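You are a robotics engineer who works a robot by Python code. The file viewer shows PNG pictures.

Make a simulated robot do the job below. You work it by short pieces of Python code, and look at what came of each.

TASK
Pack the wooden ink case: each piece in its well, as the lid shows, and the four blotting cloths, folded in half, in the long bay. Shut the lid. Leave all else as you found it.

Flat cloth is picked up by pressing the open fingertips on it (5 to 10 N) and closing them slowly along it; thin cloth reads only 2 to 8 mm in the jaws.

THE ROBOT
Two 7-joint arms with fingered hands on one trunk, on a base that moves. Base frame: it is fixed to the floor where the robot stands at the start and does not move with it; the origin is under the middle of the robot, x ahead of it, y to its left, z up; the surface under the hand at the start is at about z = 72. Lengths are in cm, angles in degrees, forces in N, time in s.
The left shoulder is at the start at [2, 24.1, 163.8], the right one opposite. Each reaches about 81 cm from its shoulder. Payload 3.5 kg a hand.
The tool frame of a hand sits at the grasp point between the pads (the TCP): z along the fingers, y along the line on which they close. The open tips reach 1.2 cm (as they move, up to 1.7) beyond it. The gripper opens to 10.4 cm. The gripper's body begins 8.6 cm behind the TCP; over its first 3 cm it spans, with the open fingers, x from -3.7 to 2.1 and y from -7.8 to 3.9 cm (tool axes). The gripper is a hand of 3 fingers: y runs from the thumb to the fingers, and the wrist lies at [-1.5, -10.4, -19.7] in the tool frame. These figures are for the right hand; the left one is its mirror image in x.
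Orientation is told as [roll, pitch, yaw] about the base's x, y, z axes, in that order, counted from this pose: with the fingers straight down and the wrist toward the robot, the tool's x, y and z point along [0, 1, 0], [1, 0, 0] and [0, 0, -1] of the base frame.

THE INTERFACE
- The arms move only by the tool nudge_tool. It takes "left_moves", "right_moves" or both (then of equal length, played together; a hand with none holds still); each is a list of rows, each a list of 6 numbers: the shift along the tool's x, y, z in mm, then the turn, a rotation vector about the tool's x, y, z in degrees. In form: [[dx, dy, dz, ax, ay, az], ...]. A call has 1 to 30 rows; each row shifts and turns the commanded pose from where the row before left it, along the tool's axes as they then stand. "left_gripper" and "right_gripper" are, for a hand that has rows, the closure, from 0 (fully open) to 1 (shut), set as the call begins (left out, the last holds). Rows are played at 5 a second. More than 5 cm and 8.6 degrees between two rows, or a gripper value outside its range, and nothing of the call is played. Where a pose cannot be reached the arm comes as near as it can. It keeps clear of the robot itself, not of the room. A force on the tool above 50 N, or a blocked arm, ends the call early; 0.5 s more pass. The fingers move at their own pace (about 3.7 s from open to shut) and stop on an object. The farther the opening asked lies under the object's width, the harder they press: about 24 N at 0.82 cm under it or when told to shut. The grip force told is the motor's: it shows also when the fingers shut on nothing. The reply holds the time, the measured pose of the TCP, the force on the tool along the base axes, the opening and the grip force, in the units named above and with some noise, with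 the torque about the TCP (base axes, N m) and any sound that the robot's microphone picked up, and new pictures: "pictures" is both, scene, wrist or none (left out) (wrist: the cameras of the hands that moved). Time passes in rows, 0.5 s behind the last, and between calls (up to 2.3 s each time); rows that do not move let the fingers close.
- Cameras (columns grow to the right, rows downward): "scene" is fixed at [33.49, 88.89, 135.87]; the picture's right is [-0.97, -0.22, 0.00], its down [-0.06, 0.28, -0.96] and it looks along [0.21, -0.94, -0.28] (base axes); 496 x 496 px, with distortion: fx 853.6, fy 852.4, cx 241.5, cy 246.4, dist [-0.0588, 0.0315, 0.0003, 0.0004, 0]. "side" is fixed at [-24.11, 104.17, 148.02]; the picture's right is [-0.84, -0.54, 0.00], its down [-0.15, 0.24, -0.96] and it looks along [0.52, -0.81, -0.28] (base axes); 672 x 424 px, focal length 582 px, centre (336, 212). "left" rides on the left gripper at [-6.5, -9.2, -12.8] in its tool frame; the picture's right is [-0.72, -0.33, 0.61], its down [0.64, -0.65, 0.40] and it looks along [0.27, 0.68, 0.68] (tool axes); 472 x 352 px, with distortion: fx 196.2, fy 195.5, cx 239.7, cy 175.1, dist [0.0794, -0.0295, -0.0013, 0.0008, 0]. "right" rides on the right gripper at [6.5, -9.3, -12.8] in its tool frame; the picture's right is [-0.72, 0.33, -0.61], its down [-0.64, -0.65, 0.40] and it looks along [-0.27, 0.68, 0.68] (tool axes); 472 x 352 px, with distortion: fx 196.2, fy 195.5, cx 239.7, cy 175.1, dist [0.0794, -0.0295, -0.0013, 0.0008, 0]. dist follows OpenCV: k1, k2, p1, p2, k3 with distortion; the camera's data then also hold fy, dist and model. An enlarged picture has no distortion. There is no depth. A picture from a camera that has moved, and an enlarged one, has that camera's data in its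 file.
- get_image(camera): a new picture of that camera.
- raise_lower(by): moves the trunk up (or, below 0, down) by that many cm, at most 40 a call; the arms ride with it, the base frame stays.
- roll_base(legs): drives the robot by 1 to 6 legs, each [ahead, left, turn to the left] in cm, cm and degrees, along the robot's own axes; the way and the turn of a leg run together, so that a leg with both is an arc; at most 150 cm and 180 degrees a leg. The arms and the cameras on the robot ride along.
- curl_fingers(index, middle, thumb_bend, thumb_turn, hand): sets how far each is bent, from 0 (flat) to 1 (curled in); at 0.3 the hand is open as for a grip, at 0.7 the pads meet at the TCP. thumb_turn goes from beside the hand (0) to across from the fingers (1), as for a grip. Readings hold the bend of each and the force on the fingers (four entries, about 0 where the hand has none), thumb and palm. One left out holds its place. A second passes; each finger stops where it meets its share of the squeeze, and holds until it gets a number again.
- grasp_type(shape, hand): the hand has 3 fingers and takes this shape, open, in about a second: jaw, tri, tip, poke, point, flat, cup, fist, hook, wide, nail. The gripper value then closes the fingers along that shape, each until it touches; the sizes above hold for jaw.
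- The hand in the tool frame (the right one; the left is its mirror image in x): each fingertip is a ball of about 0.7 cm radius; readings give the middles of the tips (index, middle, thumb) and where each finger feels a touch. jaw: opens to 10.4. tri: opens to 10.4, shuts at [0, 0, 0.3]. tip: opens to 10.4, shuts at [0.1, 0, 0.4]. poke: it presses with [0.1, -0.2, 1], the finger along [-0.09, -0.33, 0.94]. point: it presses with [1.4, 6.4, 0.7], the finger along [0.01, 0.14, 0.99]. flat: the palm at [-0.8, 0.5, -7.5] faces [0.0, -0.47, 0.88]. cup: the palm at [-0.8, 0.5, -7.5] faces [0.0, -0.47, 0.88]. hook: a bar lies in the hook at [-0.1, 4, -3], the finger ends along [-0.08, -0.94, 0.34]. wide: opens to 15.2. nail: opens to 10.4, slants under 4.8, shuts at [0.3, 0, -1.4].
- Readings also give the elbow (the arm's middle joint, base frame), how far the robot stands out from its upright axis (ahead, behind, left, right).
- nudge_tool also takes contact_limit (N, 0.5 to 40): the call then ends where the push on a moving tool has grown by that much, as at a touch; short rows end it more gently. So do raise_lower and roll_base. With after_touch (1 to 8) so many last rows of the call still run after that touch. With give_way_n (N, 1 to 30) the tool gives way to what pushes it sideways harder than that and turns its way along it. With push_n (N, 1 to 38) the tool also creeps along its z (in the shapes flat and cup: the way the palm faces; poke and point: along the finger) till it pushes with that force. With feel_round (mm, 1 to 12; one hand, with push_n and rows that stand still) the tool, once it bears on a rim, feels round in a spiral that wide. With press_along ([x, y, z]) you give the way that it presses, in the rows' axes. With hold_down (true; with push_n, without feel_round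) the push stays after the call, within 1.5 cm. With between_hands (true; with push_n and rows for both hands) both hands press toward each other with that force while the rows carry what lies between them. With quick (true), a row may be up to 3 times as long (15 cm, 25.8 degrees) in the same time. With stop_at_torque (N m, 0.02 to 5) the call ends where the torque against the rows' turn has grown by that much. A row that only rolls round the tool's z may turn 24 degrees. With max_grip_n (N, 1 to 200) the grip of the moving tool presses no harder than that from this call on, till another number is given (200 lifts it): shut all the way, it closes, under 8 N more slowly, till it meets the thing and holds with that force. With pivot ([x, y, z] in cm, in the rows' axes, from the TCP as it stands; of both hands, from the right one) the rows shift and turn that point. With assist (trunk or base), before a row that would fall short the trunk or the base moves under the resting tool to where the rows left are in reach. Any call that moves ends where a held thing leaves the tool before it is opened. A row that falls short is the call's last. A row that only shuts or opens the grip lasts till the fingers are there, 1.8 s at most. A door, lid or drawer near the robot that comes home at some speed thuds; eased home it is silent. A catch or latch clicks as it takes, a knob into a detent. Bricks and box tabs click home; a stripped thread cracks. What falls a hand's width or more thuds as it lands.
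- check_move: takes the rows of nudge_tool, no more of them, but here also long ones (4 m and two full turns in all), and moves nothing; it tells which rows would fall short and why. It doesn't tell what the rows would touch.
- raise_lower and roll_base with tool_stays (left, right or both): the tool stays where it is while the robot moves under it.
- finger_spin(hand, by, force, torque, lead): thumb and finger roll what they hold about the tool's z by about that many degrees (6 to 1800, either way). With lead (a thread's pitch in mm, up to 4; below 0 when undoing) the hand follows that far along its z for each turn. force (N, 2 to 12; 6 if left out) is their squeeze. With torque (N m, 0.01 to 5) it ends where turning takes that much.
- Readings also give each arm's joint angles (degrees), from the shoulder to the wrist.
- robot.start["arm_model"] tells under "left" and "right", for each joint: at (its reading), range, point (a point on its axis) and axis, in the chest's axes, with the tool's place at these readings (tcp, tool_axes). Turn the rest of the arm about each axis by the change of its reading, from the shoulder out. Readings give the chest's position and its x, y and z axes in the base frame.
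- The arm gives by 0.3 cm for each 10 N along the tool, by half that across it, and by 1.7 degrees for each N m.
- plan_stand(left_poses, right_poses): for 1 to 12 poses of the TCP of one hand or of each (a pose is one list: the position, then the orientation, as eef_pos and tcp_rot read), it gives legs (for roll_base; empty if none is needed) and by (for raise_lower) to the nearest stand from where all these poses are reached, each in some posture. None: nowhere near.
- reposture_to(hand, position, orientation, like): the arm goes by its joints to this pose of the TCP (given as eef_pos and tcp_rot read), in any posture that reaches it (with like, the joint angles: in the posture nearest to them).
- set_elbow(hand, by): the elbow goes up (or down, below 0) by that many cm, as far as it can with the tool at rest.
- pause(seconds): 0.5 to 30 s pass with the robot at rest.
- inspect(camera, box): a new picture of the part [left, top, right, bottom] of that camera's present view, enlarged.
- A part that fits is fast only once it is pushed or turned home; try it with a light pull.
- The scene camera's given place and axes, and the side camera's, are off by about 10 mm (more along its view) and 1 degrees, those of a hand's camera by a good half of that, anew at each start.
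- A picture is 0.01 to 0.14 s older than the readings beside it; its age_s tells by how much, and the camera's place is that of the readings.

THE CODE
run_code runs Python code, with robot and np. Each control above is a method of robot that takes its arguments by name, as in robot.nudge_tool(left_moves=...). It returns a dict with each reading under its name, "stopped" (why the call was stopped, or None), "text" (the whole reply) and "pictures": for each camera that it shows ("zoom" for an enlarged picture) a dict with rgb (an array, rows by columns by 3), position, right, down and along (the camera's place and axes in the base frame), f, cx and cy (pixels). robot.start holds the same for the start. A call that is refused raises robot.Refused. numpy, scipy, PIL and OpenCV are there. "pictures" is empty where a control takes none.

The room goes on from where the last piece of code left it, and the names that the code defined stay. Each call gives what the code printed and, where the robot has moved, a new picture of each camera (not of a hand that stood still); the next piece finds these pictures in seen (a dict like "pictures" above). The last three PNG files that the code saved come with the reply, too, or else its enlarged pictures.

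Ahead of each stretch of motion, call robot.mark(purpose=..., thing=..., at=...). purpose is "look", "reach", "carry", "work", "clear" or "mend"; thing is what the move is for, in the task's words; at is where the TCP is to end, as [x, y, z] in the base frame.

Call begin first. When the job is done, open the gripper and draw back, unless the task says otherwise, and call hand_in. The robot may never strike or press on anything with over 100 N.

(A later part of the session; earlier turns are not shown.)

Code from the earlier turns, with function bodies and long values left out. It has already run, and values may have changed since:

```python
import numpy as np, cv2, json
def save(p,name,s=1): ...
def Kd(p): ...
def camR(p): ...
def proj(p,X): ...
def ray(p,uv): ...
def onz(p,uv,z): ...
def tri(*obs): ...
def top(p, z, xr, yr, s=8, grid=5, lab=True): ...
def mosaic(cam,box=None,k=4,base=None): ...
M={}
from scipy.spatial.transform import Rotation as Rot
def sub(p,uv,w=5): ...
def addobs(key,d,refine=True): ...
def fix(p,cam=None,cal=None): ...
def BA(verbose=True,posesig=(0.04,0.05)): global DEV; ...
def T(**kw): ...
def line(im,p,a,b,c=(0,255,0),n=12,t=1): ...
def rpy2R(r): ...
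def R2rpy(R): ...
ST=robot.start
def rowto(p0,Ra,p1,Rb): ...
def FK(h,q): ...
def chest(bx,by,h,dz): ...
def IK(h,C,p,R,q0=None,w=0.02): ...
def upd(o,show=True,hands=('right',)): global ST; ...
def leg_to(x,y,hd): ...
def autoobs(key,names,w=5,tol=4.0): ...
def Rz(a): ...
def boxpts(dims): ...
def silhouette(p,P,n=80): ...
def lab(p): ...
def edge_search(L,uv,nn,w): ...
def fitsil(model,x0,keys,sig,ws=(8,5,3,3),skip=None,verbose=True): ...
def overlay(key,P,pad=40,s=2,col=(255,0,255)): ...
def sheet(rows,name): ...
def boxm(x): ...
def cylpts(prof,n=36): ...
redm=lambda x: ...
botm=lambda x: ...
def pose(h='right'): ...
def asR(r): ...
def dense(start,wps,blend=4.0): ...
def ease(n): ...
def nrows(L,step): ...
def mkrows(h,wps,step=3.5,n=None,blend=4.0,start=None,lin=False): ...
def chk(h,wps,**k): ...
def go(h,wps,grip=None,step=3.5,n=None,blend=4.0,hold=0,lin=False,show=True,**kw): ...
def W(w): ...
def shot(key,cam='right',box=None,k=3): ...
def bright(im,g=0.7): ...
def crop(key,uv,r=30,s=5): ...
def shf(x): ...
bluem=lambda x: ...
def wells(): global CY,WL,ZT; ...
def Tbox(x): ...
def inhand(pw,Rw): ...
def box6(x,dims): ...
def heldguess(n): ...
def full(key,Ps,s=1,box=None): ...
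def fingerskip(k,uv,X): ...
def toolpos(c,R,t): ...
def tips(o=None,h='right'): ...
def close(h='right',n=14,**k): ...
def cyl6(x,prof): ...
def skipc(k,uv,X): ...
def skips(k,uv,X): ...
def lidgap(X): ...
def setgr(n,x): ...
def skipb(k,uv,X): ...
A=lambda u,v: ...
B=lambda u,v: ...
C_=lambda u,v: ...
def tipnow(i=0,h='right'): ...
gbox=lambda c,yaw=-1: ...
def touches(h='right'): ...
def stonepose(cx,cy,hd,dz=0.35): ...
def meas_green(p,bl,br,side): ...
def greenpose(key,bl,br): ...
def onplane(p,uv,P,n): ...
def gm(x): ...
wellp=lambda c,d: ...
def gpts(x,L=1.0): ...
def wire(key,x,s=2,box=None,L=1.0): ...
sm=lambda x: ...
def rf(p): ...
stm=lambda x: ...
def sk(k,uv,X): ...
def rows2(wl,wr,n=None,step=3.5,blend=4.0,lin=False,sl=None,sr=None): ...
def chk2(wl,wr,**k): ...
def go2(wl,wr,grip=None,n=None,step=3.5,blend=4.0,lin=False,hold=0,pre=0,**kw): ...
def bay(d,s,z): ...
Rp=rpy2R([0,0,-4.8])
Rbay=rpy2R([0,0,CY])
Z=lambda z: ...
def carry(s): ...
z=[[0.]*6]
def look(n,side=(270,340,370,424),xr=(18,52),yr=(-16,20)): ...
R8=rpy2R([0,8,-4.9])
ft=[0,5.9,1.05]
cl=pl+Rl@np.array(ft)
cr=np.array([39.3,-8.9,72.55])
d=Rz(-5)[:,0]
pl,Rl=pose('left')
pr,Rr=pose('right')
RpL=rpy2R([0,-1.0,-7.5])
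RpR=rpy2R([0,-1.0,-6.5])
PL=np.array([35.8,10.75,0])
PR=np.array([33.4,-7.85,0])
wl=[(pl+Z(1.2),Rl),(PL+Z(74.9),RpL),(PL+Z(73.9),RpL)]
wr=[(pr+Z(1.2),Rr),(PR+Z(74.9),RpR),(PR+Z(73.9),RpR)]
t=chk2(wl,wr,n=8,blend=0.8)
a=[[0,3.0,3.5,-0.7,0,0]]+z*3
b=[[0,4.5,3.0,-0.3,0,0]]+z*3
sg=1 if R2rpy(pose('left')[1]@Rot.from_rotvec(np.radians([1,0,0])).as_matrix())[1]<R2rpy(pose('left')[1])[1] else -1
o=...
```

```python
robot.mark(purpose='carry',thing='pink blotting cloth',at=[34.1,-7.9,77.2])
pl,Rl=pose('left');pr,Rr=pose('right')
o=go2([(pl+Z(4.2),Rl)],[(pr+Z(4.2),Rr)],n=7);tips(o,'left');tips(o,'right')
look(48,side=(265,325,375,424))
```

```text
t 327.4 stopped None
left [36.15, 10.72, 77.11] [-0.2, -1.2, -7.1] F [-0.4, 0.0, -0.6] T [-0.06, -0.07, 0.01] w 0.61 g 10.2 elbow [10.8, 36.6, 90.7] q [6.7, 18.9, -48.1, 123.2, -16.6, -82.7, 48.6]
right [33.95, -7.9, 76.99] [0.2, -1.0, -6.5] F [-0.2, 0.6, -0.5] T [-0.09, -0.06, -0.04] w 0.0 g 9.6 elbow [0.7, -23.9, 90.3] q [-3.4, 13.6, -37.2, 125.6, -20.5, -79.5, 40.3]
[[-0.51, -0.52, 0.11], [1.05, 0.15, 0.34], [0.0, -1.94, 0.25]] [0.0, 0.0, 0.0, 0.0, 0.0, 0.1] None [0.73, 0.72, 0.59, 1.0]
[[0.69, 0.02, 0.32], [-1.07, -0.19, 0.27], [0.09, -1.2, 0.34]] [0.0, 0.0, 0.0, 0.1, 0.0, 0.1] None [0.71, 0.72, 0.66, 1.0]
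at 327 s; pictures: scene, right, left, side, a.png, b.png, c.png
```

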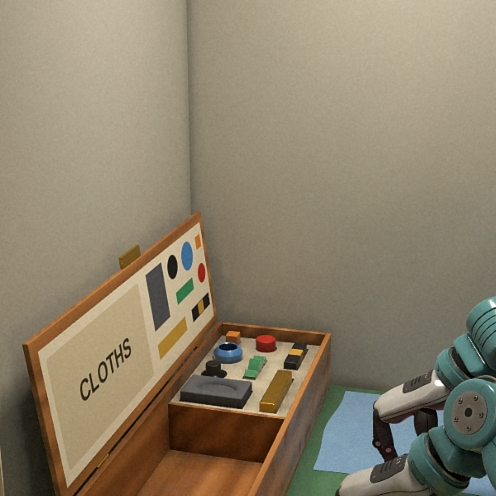

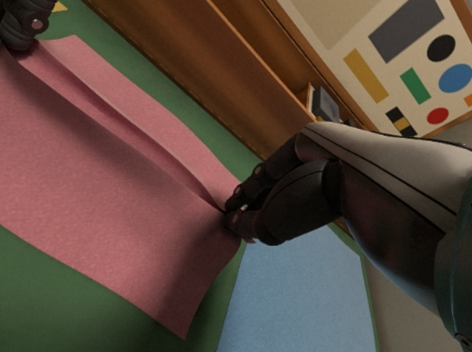

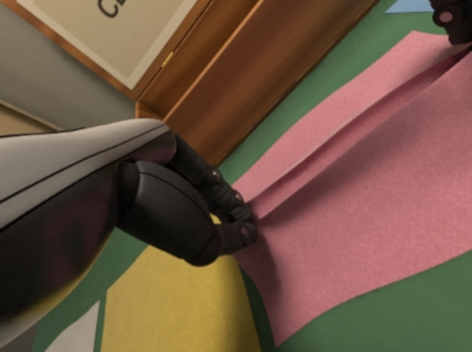

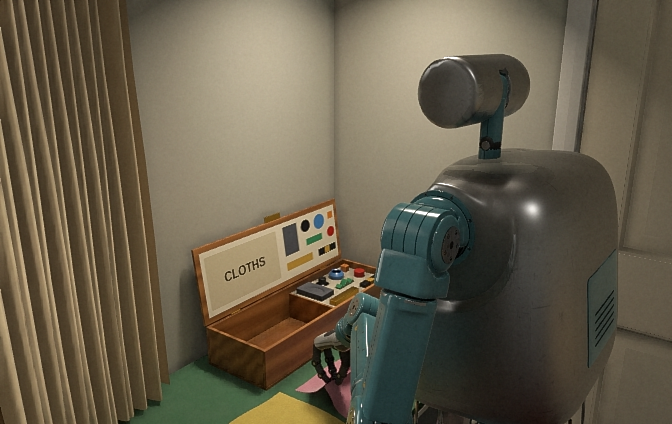

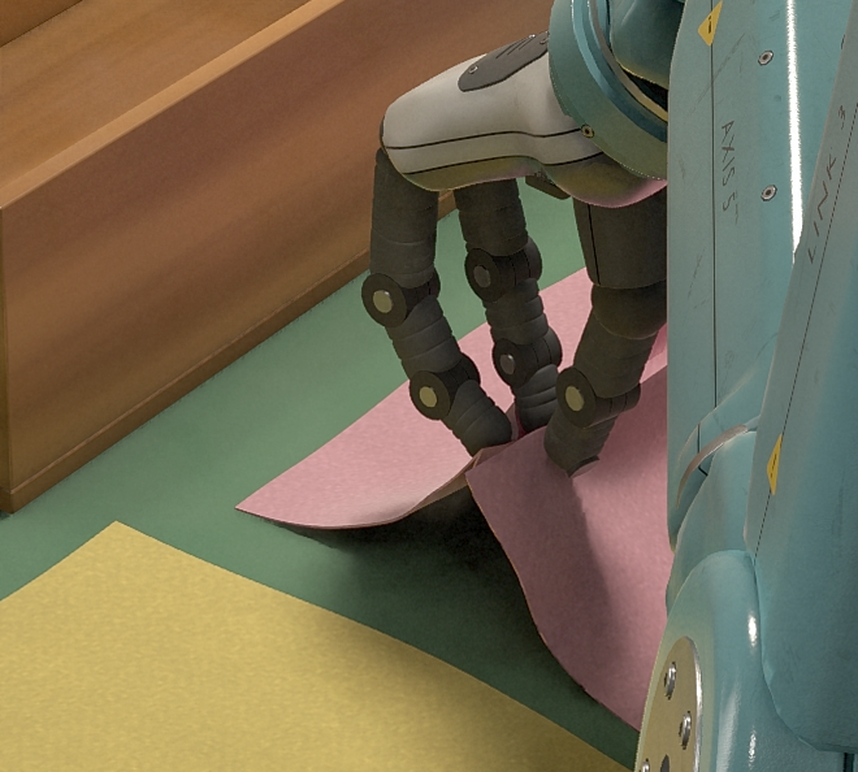

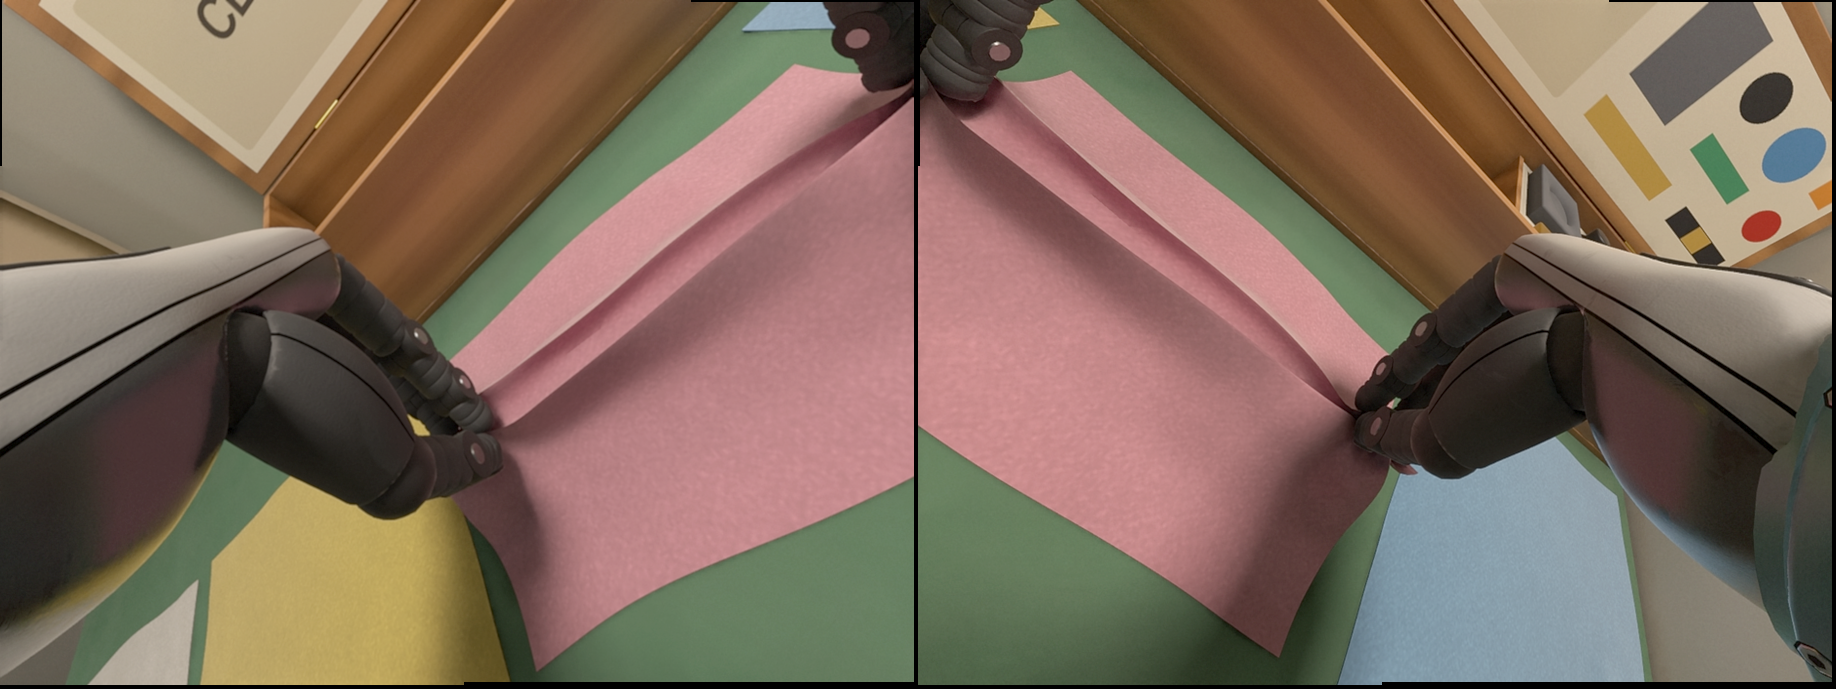

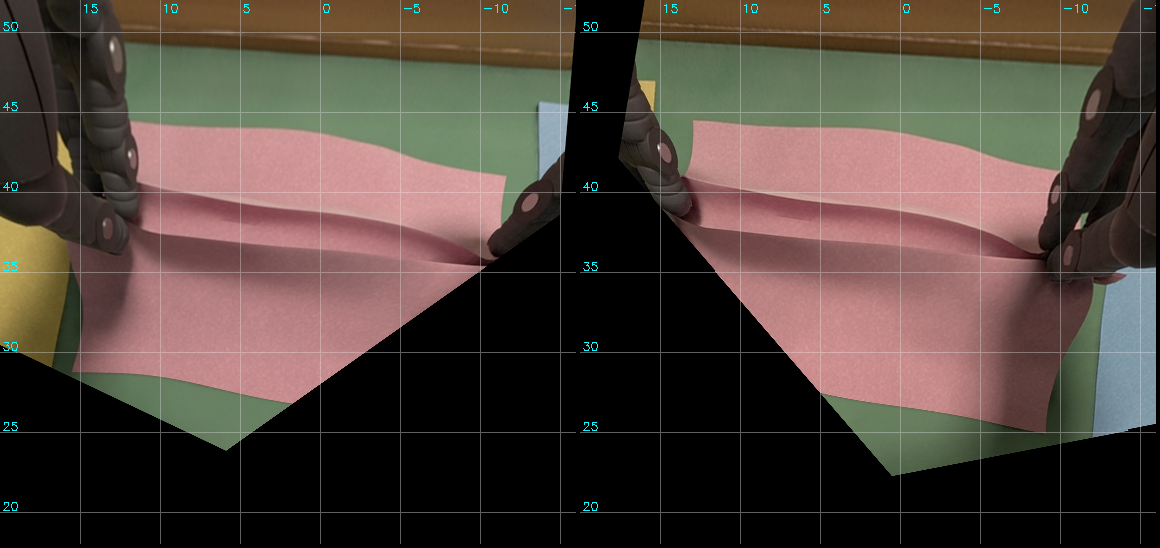

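```python
pl,Rl=pose('left');pr,Rr=pose('right')
hs=np.linalg.norm((pl-pr)[:2])/2;print(hs)
cL=bay(-11.5,hs,86.0);cR=bay(-11.5,-hs,86.0);print(cL,cR)
robot.mark(purpose='carry',thing='pink blotting cloth',at=[float(v) for v in cR])
o=go2([(pl+Z(5),Rl),(cL,Rbay)],[(pr+Z(5),Rr),(cR,Rbay)],n=10);tips(o,'left');tips(o,'right')
shot('s49z','side',[255,290,385,424],5);shot('right49','right',None,2);shot('left49','left',None,2);shot('scene49','scene',[280,380,496,496],3)
sheet([[bright(M['s49z']['rgb']),bright(M['scene49']['rgb'])]],'a.png');sheet([[bright(M['left49']['rgb']),bright(M['right49']['rgb'])]],'b.png')
```

```text
9.374758663560359
[38.83 11.85 86.  ] [37.66 -6.86 86.  ]
t 329.9 stopped None
left [38.85, 11.8, 85.93] [0.4, 0.0, -4.0] F [-0.8, -1.1, -0.1] T [0.11, -0.12, 0.1] w 0.61 g 10.3 elbow [15.5, 33.7, 90.8] q [15.9, 13.5, -42.2, 132.2, -10.7, -102.7, 41.2]
right [37.72, -6.91, 85.96] [-0.1, 0.0, -3.6] F [0.1, 0.4, -0.1] T [-0.07, 0.01, -0.03] w 0.0 g 10.1 elbow [10.0, -23.8, 90.6] q [14.6, 12.0, -39.4, 131.8, -9.8, -100.7, 36.9]
[[-0.51, -0.52, 0.11], [1.05, 0.15, 0.34], [0.0, -1.94, 0.25]] [0.0, 0.1, 0.0, 0.0, 0.0, 0.1] None [0.73, 0.72, 0.59, 1.0]
[[0.69, 0.02, 0.32], [-1.07, -0.19, 0.27], [0.09, -1.2, 0.34]] [0.0, 0.1, 0.0, 0.0, 0.0, 0.0] None [0.71, 0.72, 0.66, 1.0]
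at 331 s; pictures: scene, right, left, side, a.png, b.png
```

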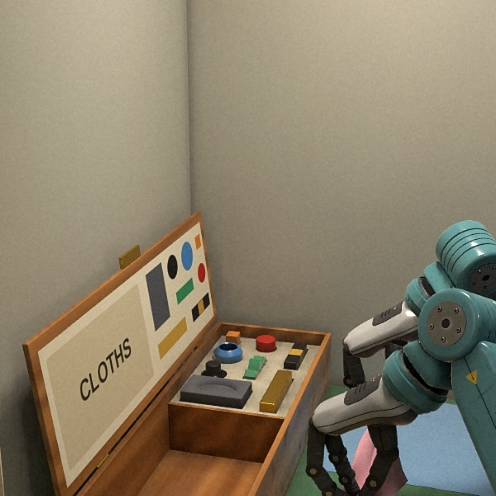

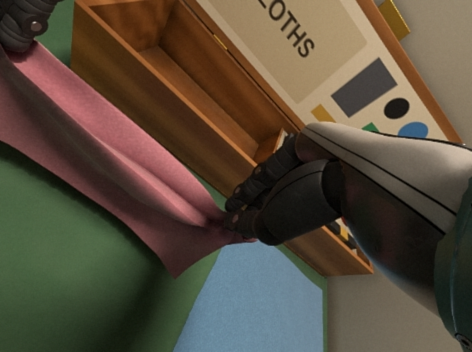

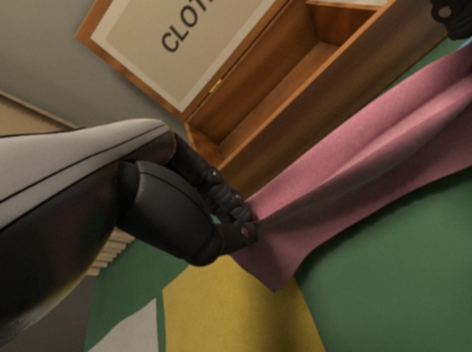

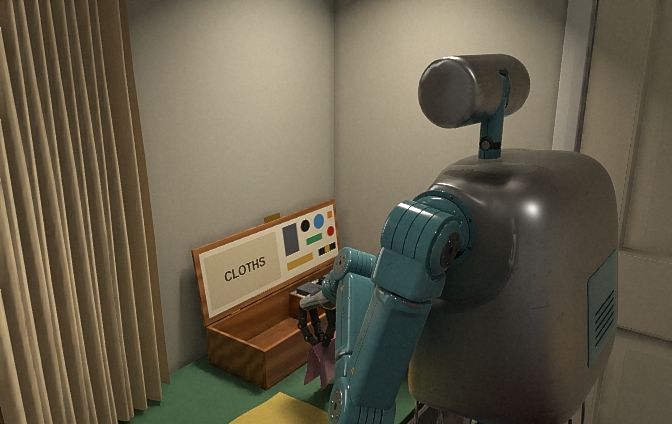

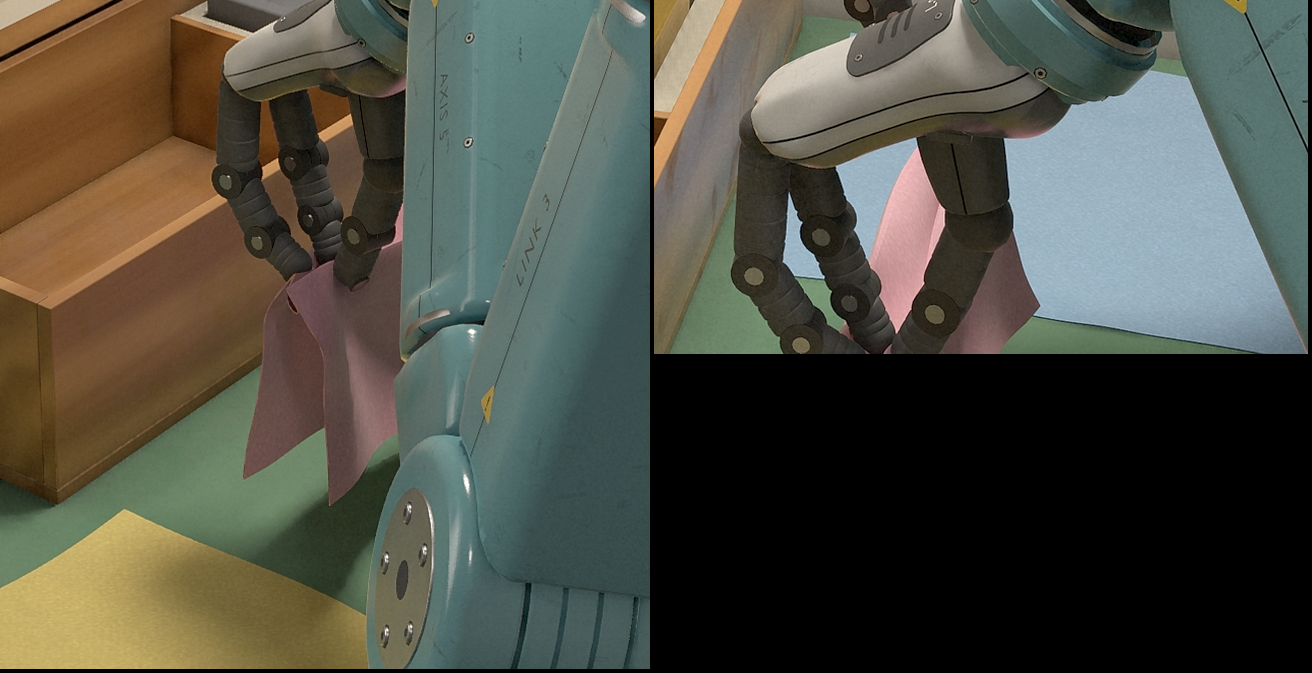

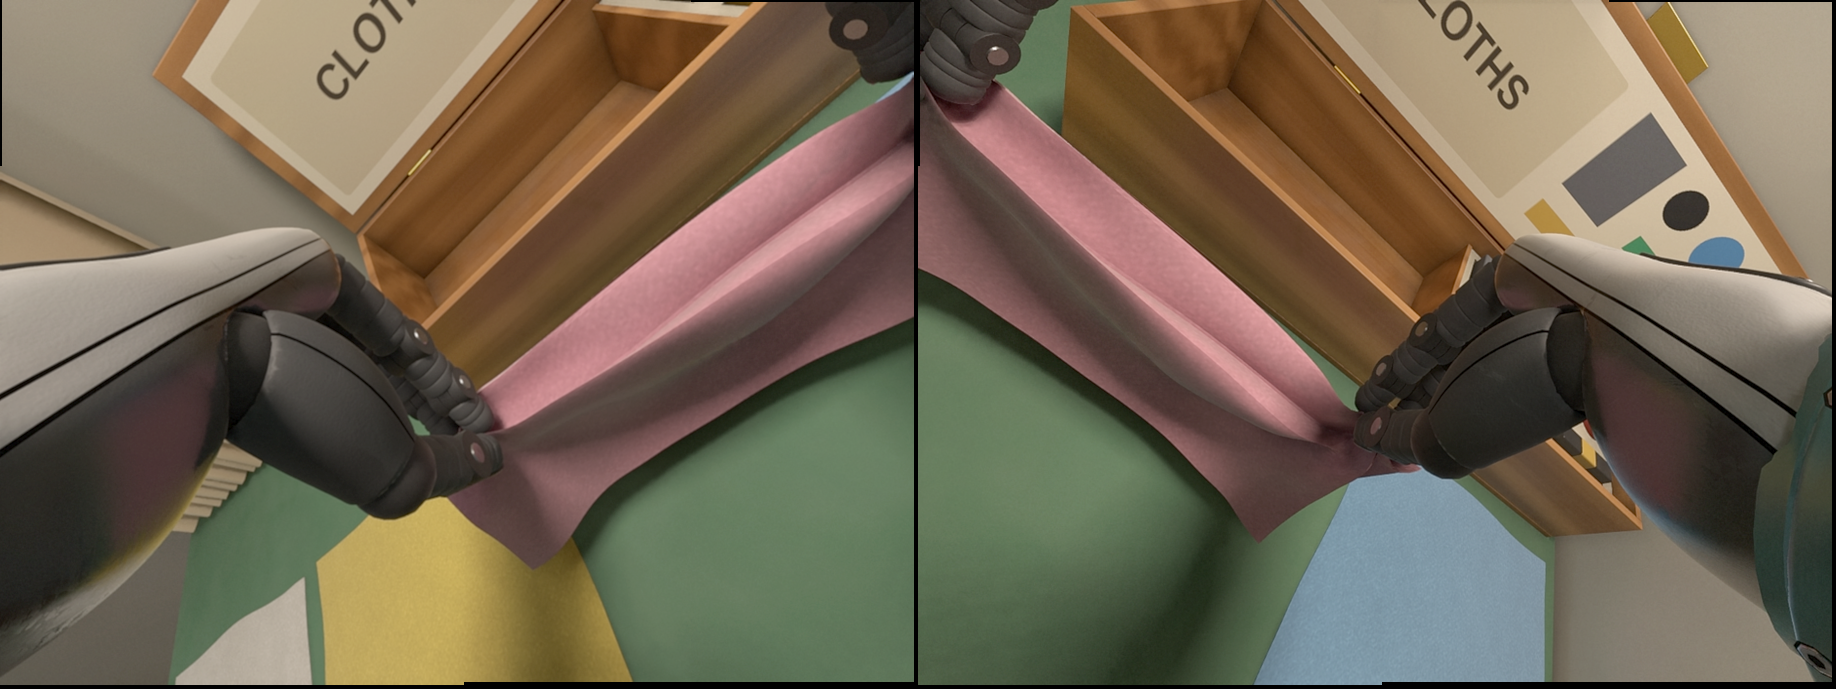

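```python
print('NR',T(right49=(340,541),scene49=(386,307)))
print('NL',T(left49=(535,569),s49z=(331,505)))
p_=fix(M['s49z']);print('FL on y=14',onplane(p_,(244,478),np.array([0,14.,0]),np.array([0,1.,0])).round(2))
print('near edge mid', [onplane(fix(M['right49']),uv,np.array([35.,0,0]),np.array([1.,0,0])).round(1) for uv in [(245,440),(100,330),(0,270)]])
shot('r49z','right',[150,160,300,290],4);shot('c49z','scene',[330,400,430,496],5)
sheet([[bright(M['r49z']['rgb']),bright(M['c49z']['rgb'])]],'a.png')
```

```text
NR (array([32.89, -7.71, 75.74]), array([0.07, 0.07]))
NL (array([35.1 , 16.4 , 77.24]), array([0.04, 0.04]))
FL on y=14 [41.37 14.   74.97]
near edge mid [array([35. , -0.5, 76.1]), array([35. ,  6.6, 79.4]), array([35. , 10.2, 79.6])]
at 331 s; pictures: a.png
```

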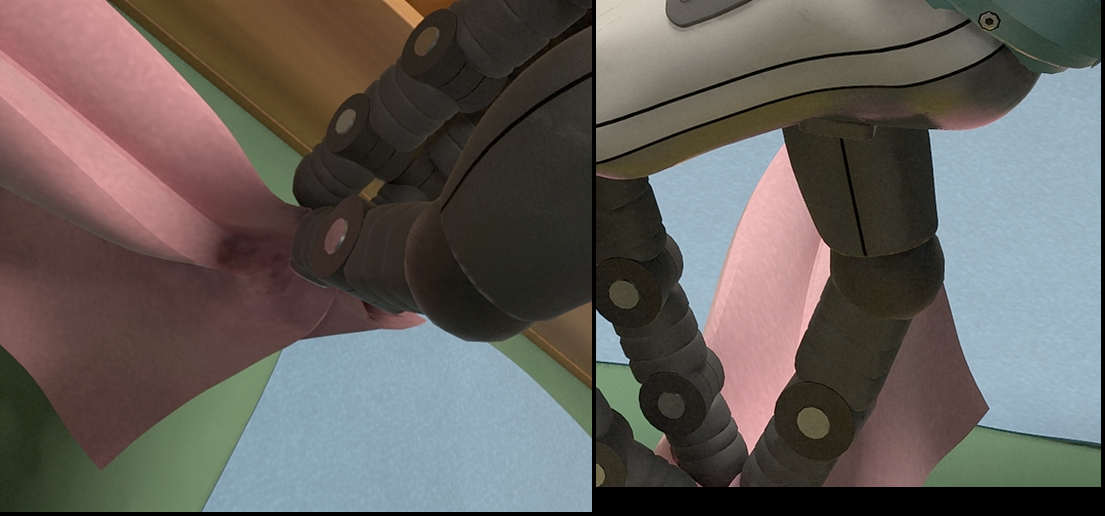

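```python
R3=rpy2R([0,-3,CY])
def laypath(s,zf,df=11.4): return [(bay(-4,s,89.5),Rbay),(bay(3,s,88),Rbay),(bay(7.0,s,zf+3.8),Rbay),(bay(8.6,s,zf+0.9),R3),(bay(df,s,zf),R3)]
wl=laypath(hs-0.75,75.0);wr=laypath(-hs-0.75,75.0)
t=chk2(wl,wr,n=24,blend=3)
if 'every row' in t:
    robot.mark(purpose='carry',thing='pink blotting cloth',at=[float(v) for v in wr[-1][0]])
    o=go2(wl,wr,n=24,blend=3);tips(o,'left');tips(o,'right')
    def lookbay(n):
        shot('s%dz'%n,'side',[200,260,370,400],4);shot('right%d'%n,'right',None,2);shot('left%d'%n,'left',None,2);shot('scene%d'%n,'scene',[60,370,300,496],3)
        sheet([[bright(M['s%dz'%n]['rgb']),bright(M['scene%d'%n]['rgb'])]],'a.png');sheet([[bright(M['left%d'%n]['rgb']),bright(M['right%d'%n]['rgb'])]],'b.png')
    lookbay(50)
```

```text
24 every row is in reach
left fingertips at the last pose, as now bent (base frame): [[61.2, 9.2, 74.9], [62.0, 10.8, 74.7], [59.8, 9.8, 74.7]]
right fingertips at the last pose, as now bent (base frame): [[60.5, -8.3, 74.7], [60.2, -10.1, 74.7], [59.3, -8.9, 74.6]]
t 336.3 stopped None
left [61.68, 9.69, 75.0] [-0.4, -3.0, -3.5] F [-0.6, -0.5, 0.1] T [0.05, -0.06, 0.05] w 0.58 g 9.9 elbow [28.1, 28.9, 96.7] q [43.5, 6.5, -43.3, 65.5, 1.8, -58.6, 44.0]
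right [60.42, -8.98, 74.98] [0.0, -2.9, -3.7] F [-0.3, 0.2, 0.1] T [-0.03, -0.03, 0.02] w 0.0 g 10.0 elbow [23.7, -21.6, 96.6] q [42.9, 5.6, -40.1, 64.6, 2.3, -57.1, 38.2]
[[-0.51, -0.52, 0.11], [1.05, 0.15, 0.34], [0.0, -1.94, 0.25]] [0.0, 0.1, 0.0, 0.1, 0.0, 0.1] None [0.73, 0.72, 0.59, 1.0]
[[0.69, 0.02, 0.32], [-1.07, -0.19, 0.27], [0.09, -1.2, 0.34]] [0.0, 0.0, 0.0, 0.1, 0.1, 0.1] None [0.71, 0.72, 0.66, 1.0]
at 336 s; pictures: scene, right, left, side, a.png, b.png
```

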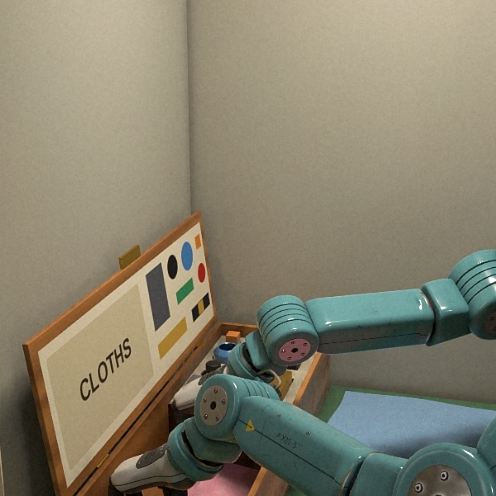

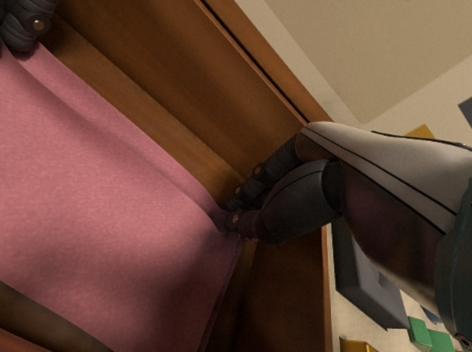

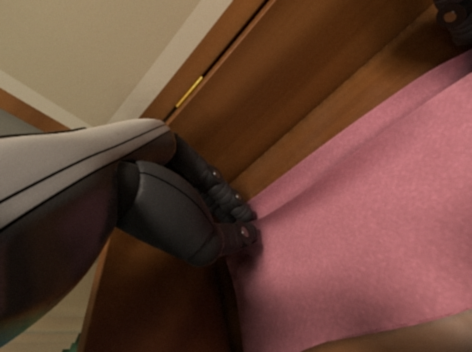

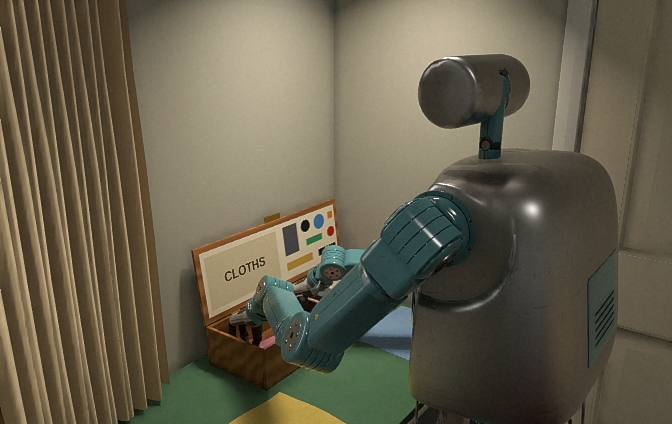

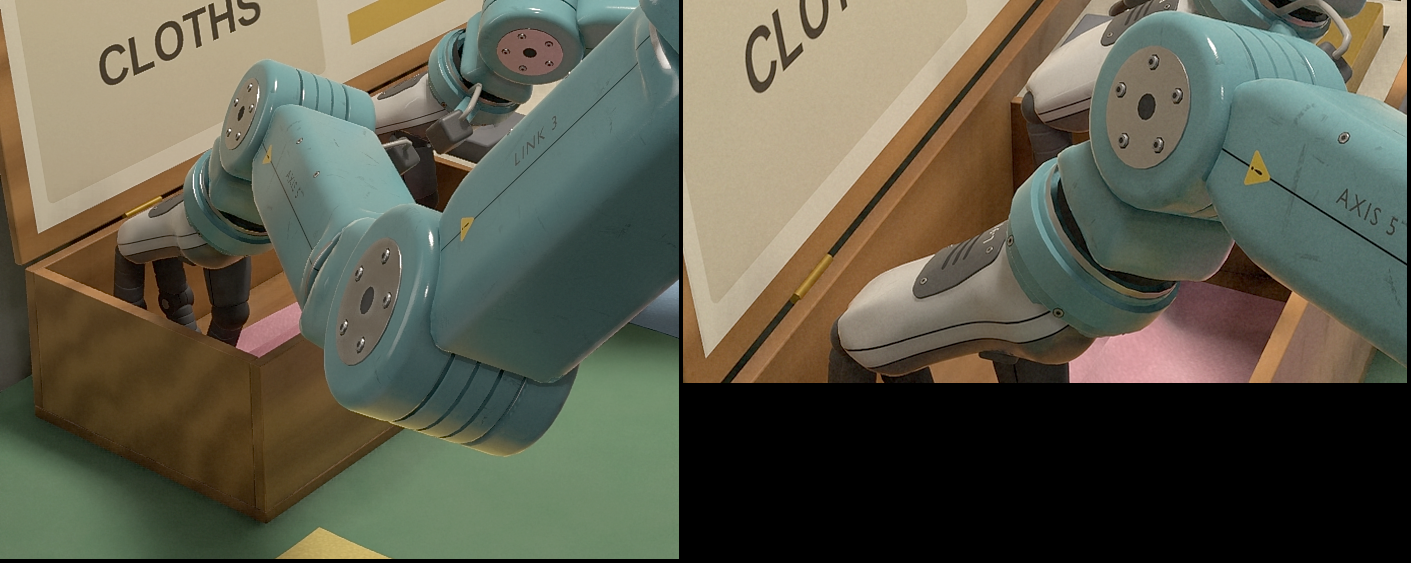

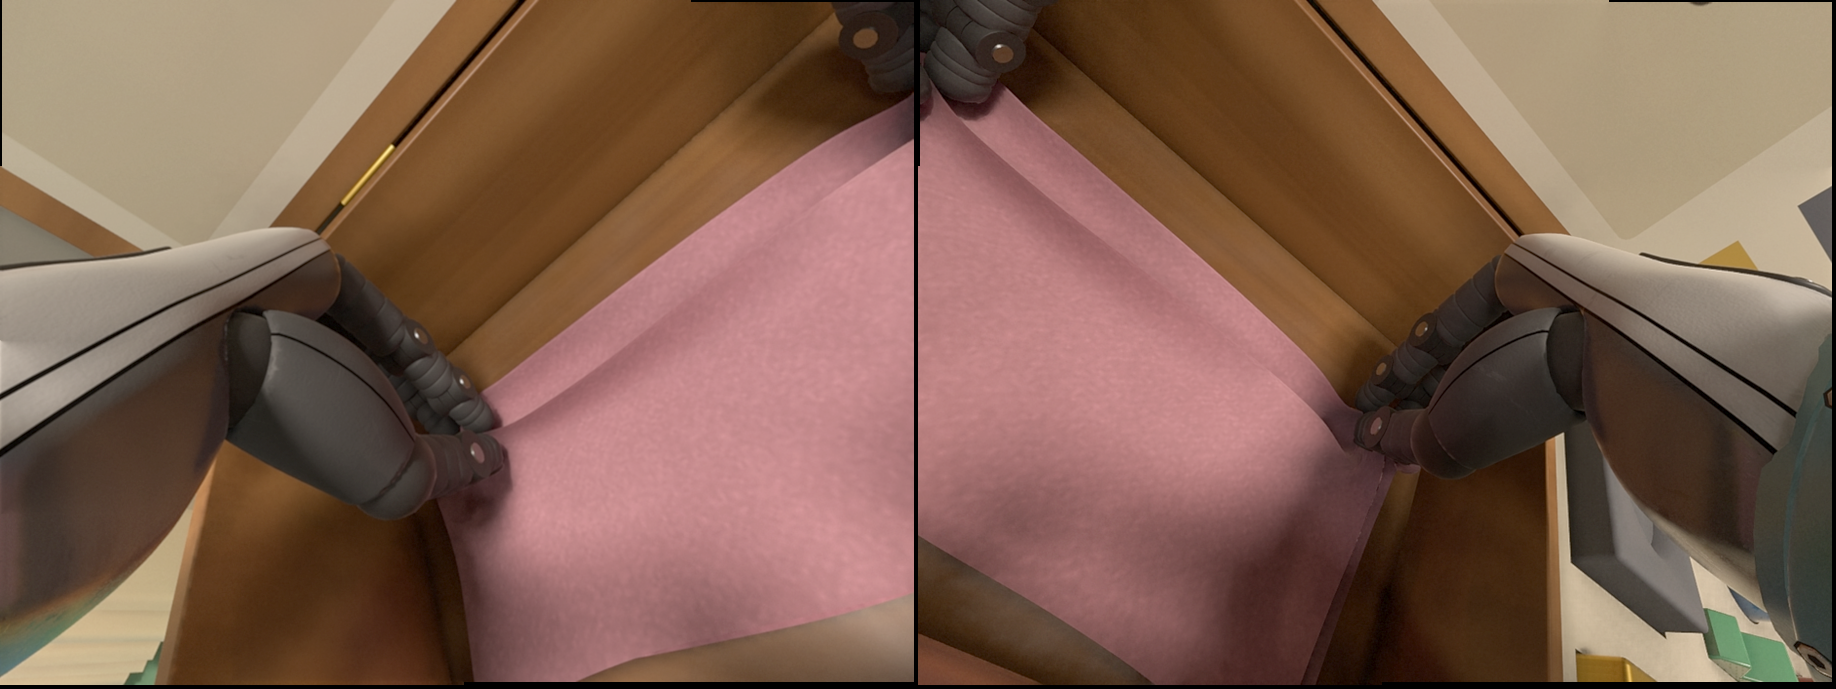

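```python
pl,Rl=pose('left');pr,Rr=pose('right')
robot.mark(purpose='clear',thing='pink blotting cloth',at=[float(pr[0]-2),float(pr[1]),86.0])
o=go2([(pl+Z(4),Rl),(pl+[-2,0,11],Rl)],[(pr+Z(4),Rr),(pr+[-2,0,11],Rr)],grip=W(2.3),n=9,pre=3);tips(o,'left');tips(o,'right')
lookbay(51)
sheet([[bright(top(fix(M[k]),73.6,(46,70),(-16,18),s=20)) for k in ('left51','right51')]],'c.png')
```

```text
t 340.1 stopped None
left [59.69, 9.64, 85.97] [-0.4, -3.0, -3.5] F [-0.1, 0.3, 0.2] T [-0.03, 0.0, 0.0] w 2.28 g 0.1 elbow [29.2, 31.0, 97.7] q [45.9, 10.7, -41.5, 88.2, 6.5, -80.3, 42.2]
right [58.48, -9.12, 85.98] [0.0, -3.0, -3.7] F [0.0, 0.9, -0.4] T [-0.11, -0.03, -0.08] w 2.18 g 0.1 elbow [24.6, -25.3, 98.2] q [46.8, 12.6, -42.0, 87.8, 9.7, -78.5, 39.9]
[[-0.63, 1.98, 0.42], [1.13, 1.85, 0.42], [0.02, -1.85, 0.31]] [0.0, 0.0, 0.0, 0.2, 0.0, 0.0] None [0.61, 0.61, 0.61, 1.0]
[[0.57, 1.76, 0.36], [-1.11, 1.77, 0.4], [-0.04, -1.86, 0.27]] [0.1, 0.0, 0.0, 0.0, 0.0, 0.0] None [0.62, 0.61, 0.62, 1.0]
at 340 s; pictures: scene, right, left, side, a.png, b.png, c.png
```

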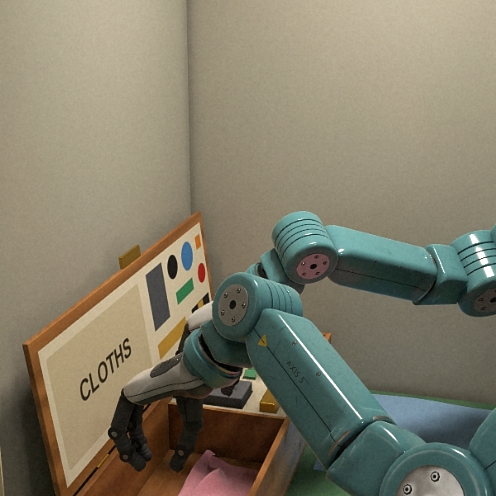

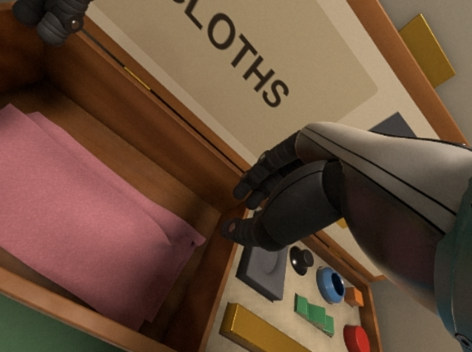

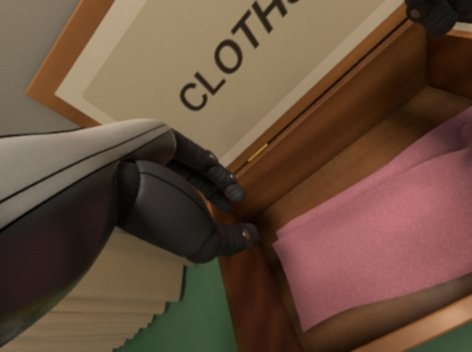

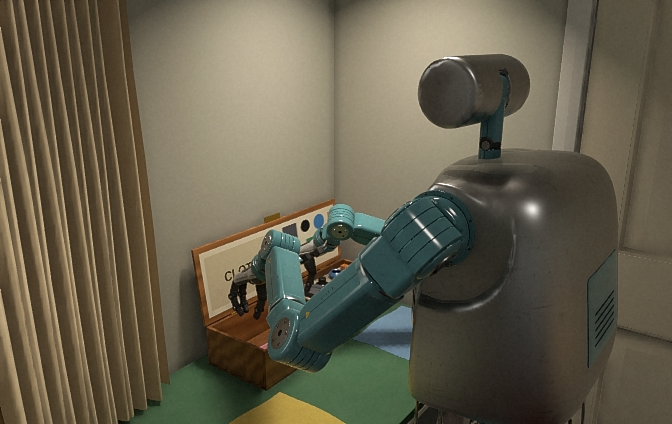

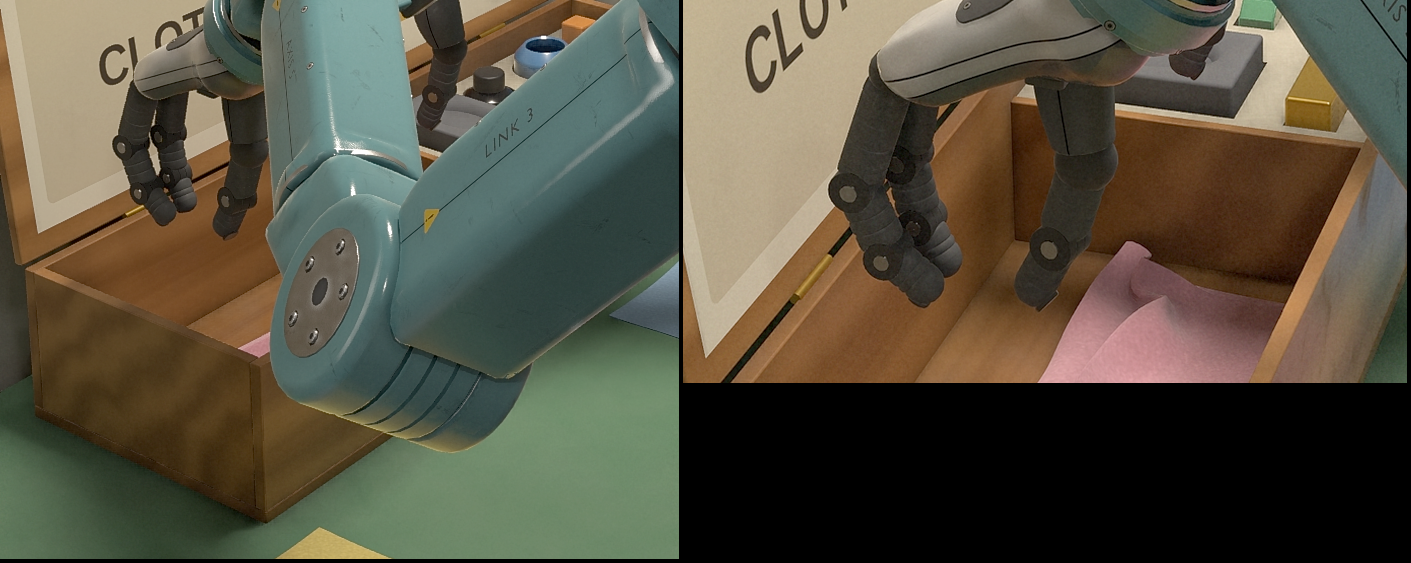

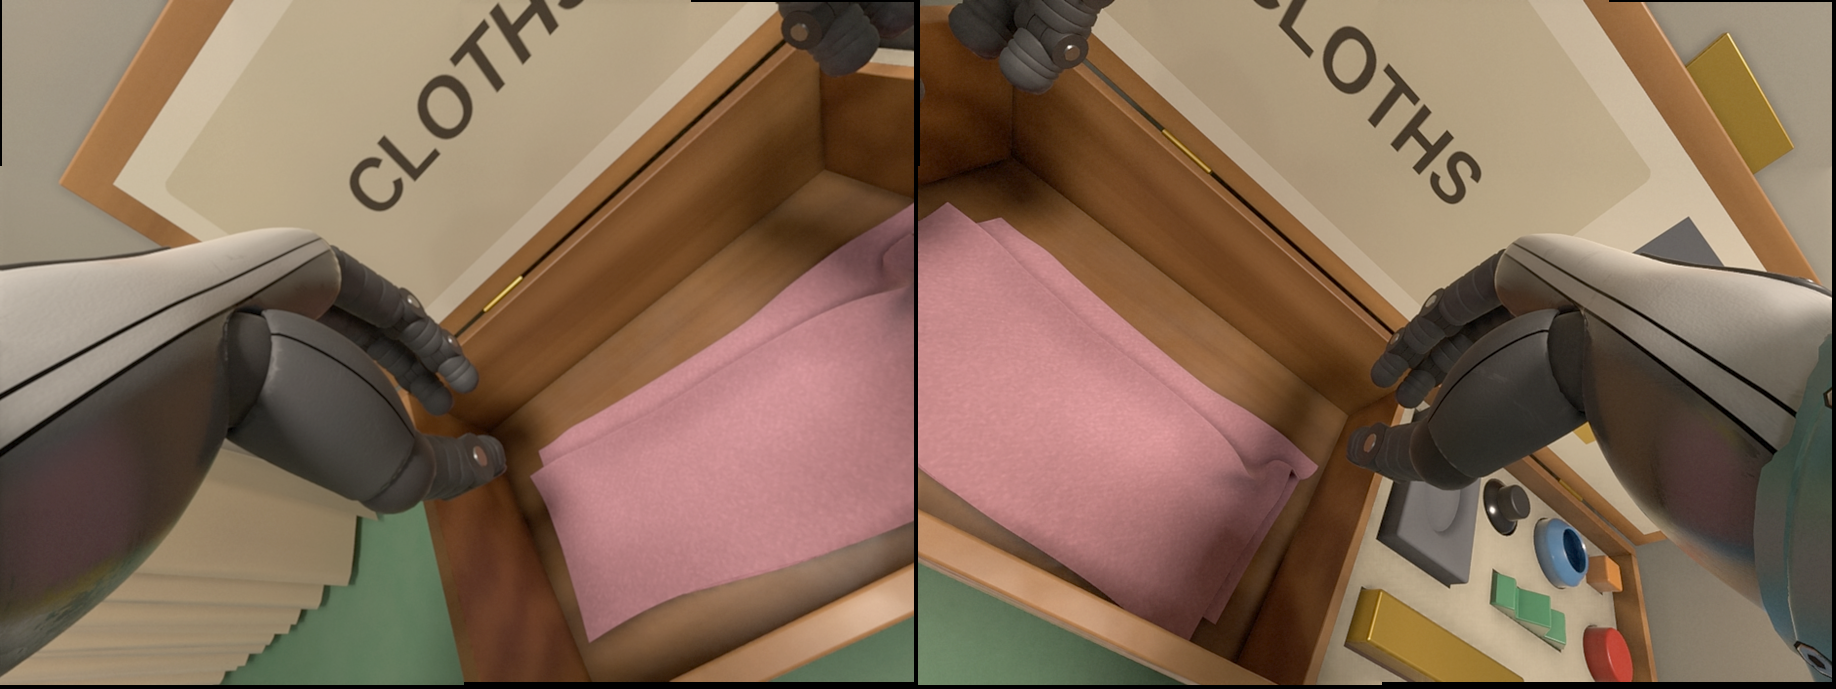

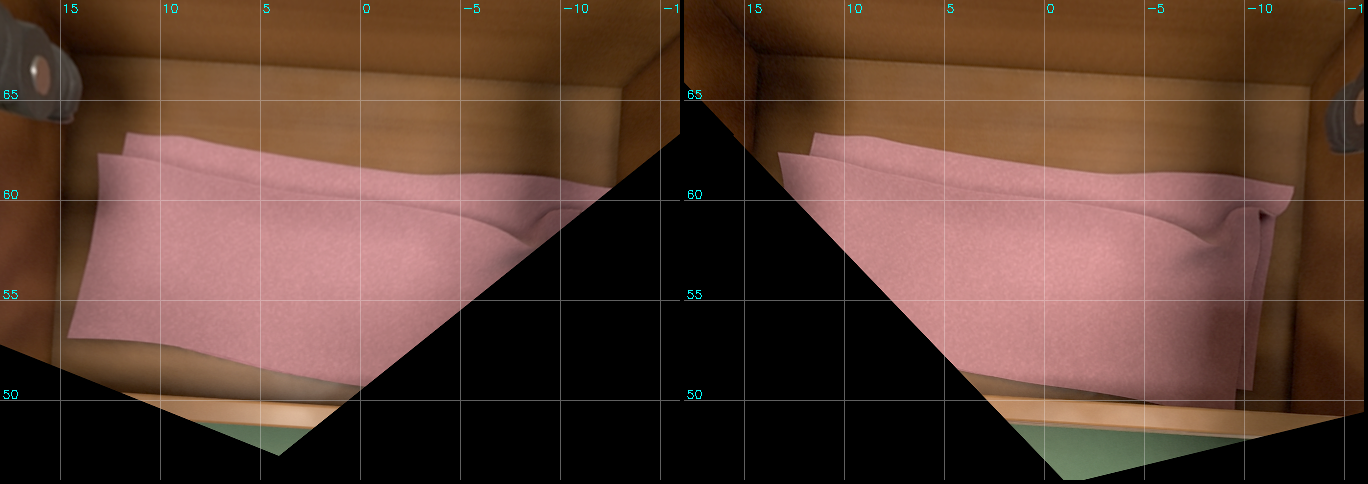

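```python
def Cnow(): return np.array(ST['chest position']),np.array(ST['chest axes']).T
def simpath(h,wps,q0=None,start=None,n=24,C=None,blend=4):
    f,L=dense(start or pose(h),wps,blend);q=np.array(q0 if q0 is not None else ST[h+'_joint angles']);out=[]
    for u in np.linspace(0,1,n+1)[1:]:
        p,R=f(u);q,e,P=IK(h,C or Cnow(),p,R,q0=q);out.append((p,q,e,P[3]))
    return out
o_=simpath('right',[(np.array([44,-14,88]),rpy2R([-5,0,40])),(np.array([34.1,-9.3,81]),rpy2R([0,0,2])),(np.array([33.15,-8.3,74.1]),Rp)],q0=[55.8,12.3,-13.8,59.2,55.4,-91.8,-84.1],start=(np.array([58.08,-16.95,87.23]),rpy2R([-10,0,87])))
print('test',o_[-1][1].round(0),o_[-1][3].round(1))
for yw,yy in ((-4.8,-16.3),(-15,-16.3)):
    Rdg=rpy2R([0,-1,yw]);B0=np.array([32.9,yy,0])
    wr=[(np.array([40,-12,86]),Rdg),(B0+[0.5,0.5,78],Rdg),(B0+Z(73.7),Rdg)]
    o_=simpath('right',wr)
    for r in o_[11::4]: print(yw,r[0].round(0),r[1].round(0),round(r[2],1),r[3].round(1))
    chk('right',wr+[(B0+[1.5,24,73.7],Rdg)])
```

```text
test [-17.  -8. -19. 122. -23. -64.  13.] [ -5.  -12.9  91.8]
-4.8 [ 42. -12.  86.] [ 26.  28. -42. 128.   5. -94.  49.] 0.0 [ 14.  -31.9  94.3]
-4.8 [ 38. -13.  83.] [ 17.  34. -42. 133.   2. -90.  52.] 0.0 [  9.4 -34.4  94.4]
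-4.8 [ 34. -15.  79.] [  7.  40. -43. 133.  -3. -80.  56.] 0.0 [  4.9 -36.8  95.5]
-4.8 [ 33. -16.  74.] [  2.  41. -44. 125.  -8. -69.  60.] 0.0 [  2.7 -37.   95.7]
19 every row is in reach
right fingertips at the last pose, as now bent (base frame): [[36.2, 8.2, 73.3], [36.1, 6.5, 73.3], [32.5, 7.9, 73.4]]
-15 [ 42. -12.  86.] [  25.   24.  -43.  127.   -1. -100.   55.] 0.0 [ 14.4 -30.   93.5]
-15 [ 38. -13.  83.] [ 17.  29. -44. 132.  -5. -97.  58.] 0.0 [  9.9 -32.3  93.3]
-15 [ 34. -15.  79.] [  8.  36. -44. 132.  -9. -87.  63.] 0.0 [  5.4 -35.   94.3]
-15 [ 33. -16.  74.] [  3.  37. -46. 124. -13. -77.  68.] 0.0 [  3.1 -35.5  94.6]
19 every row is in reach
right fingertips at the last pose, as now bent (base frame): [[36.2, 7.9, 73.3], [35.8, 6.2, 73.3], [32.5, 8.3, 73.4]]
at 340 s; pictures: scene, side
```

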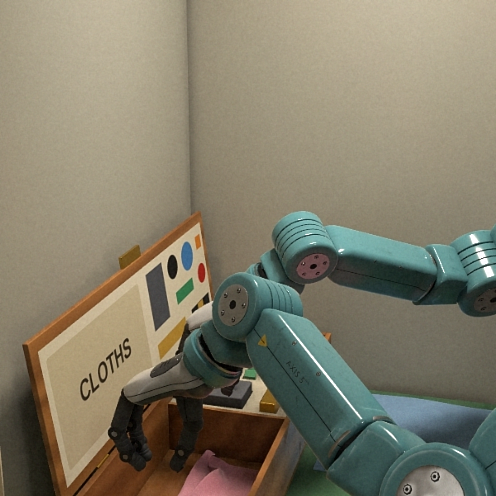

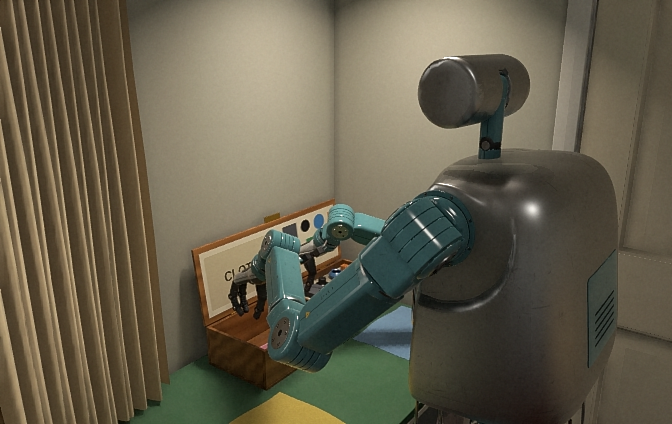

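```python
robot.mark(purpose='reach',thing='blue blotting cloth',at=[32.9,-16.2,73.3])
o=robot.set_elbow(hand='right',by=-2.6);upd(o)
Rdg=rpy2R([0,-1,-4.8]);B0=np.array([32.9,-16.2,0])
wr=[(np.array([40,-12,86]),Rdg),(B0+[0.5,0.5,78],Rdg),(B0+Z(73.7),Rdg)]
o_=simpath('right',wr)
for r in o_[11::4]: print(r[0].round(0),r[1].round(0),round(r[2],1),r[3].round(1))
if o_[-1][3][1]>-29:
    o=go('right',[wr[0],(np.array([36,-14,81.5]),Rdg)],grip=0.0,n=12)
    print(o['stands out'])
```

```text
t 341.2 stopped None
right [58.45, -9.08, 85.99] [0.0, -2.9, -3.6] F [-0.4, 0.4, -0.1] T [-0.07, -0.07, -0.03] w 2.18 g 0.0 elbow [22.8, -20.4, 95.8] q [39.9, 2.6, -27.5, 87.9, -0.5, -79.7, 26.7]
[ 42. -12.  86.] [ 15.  13. -28. 128.  -4. -95.  30.] 0.0 [ 10.4 -24.9  90.8]
[ 38. -13.  83.] [  5.  18. -27. 133.  -5. -89.  32.] 0.0 [  5.  -27.1  90.7]
[ 34. -15.  79.] [ -6.  23. -25. 133.  -6. -78.  35.] 0.0 [ -0.3 -29.3  91.9]
[ 33. -16.  74.] [-11.  25. -25. 125.  -9. -66.  37.] 0.0 [ -2.7 -29.9  92.6]
at 341 s; pictures: scene, side
```

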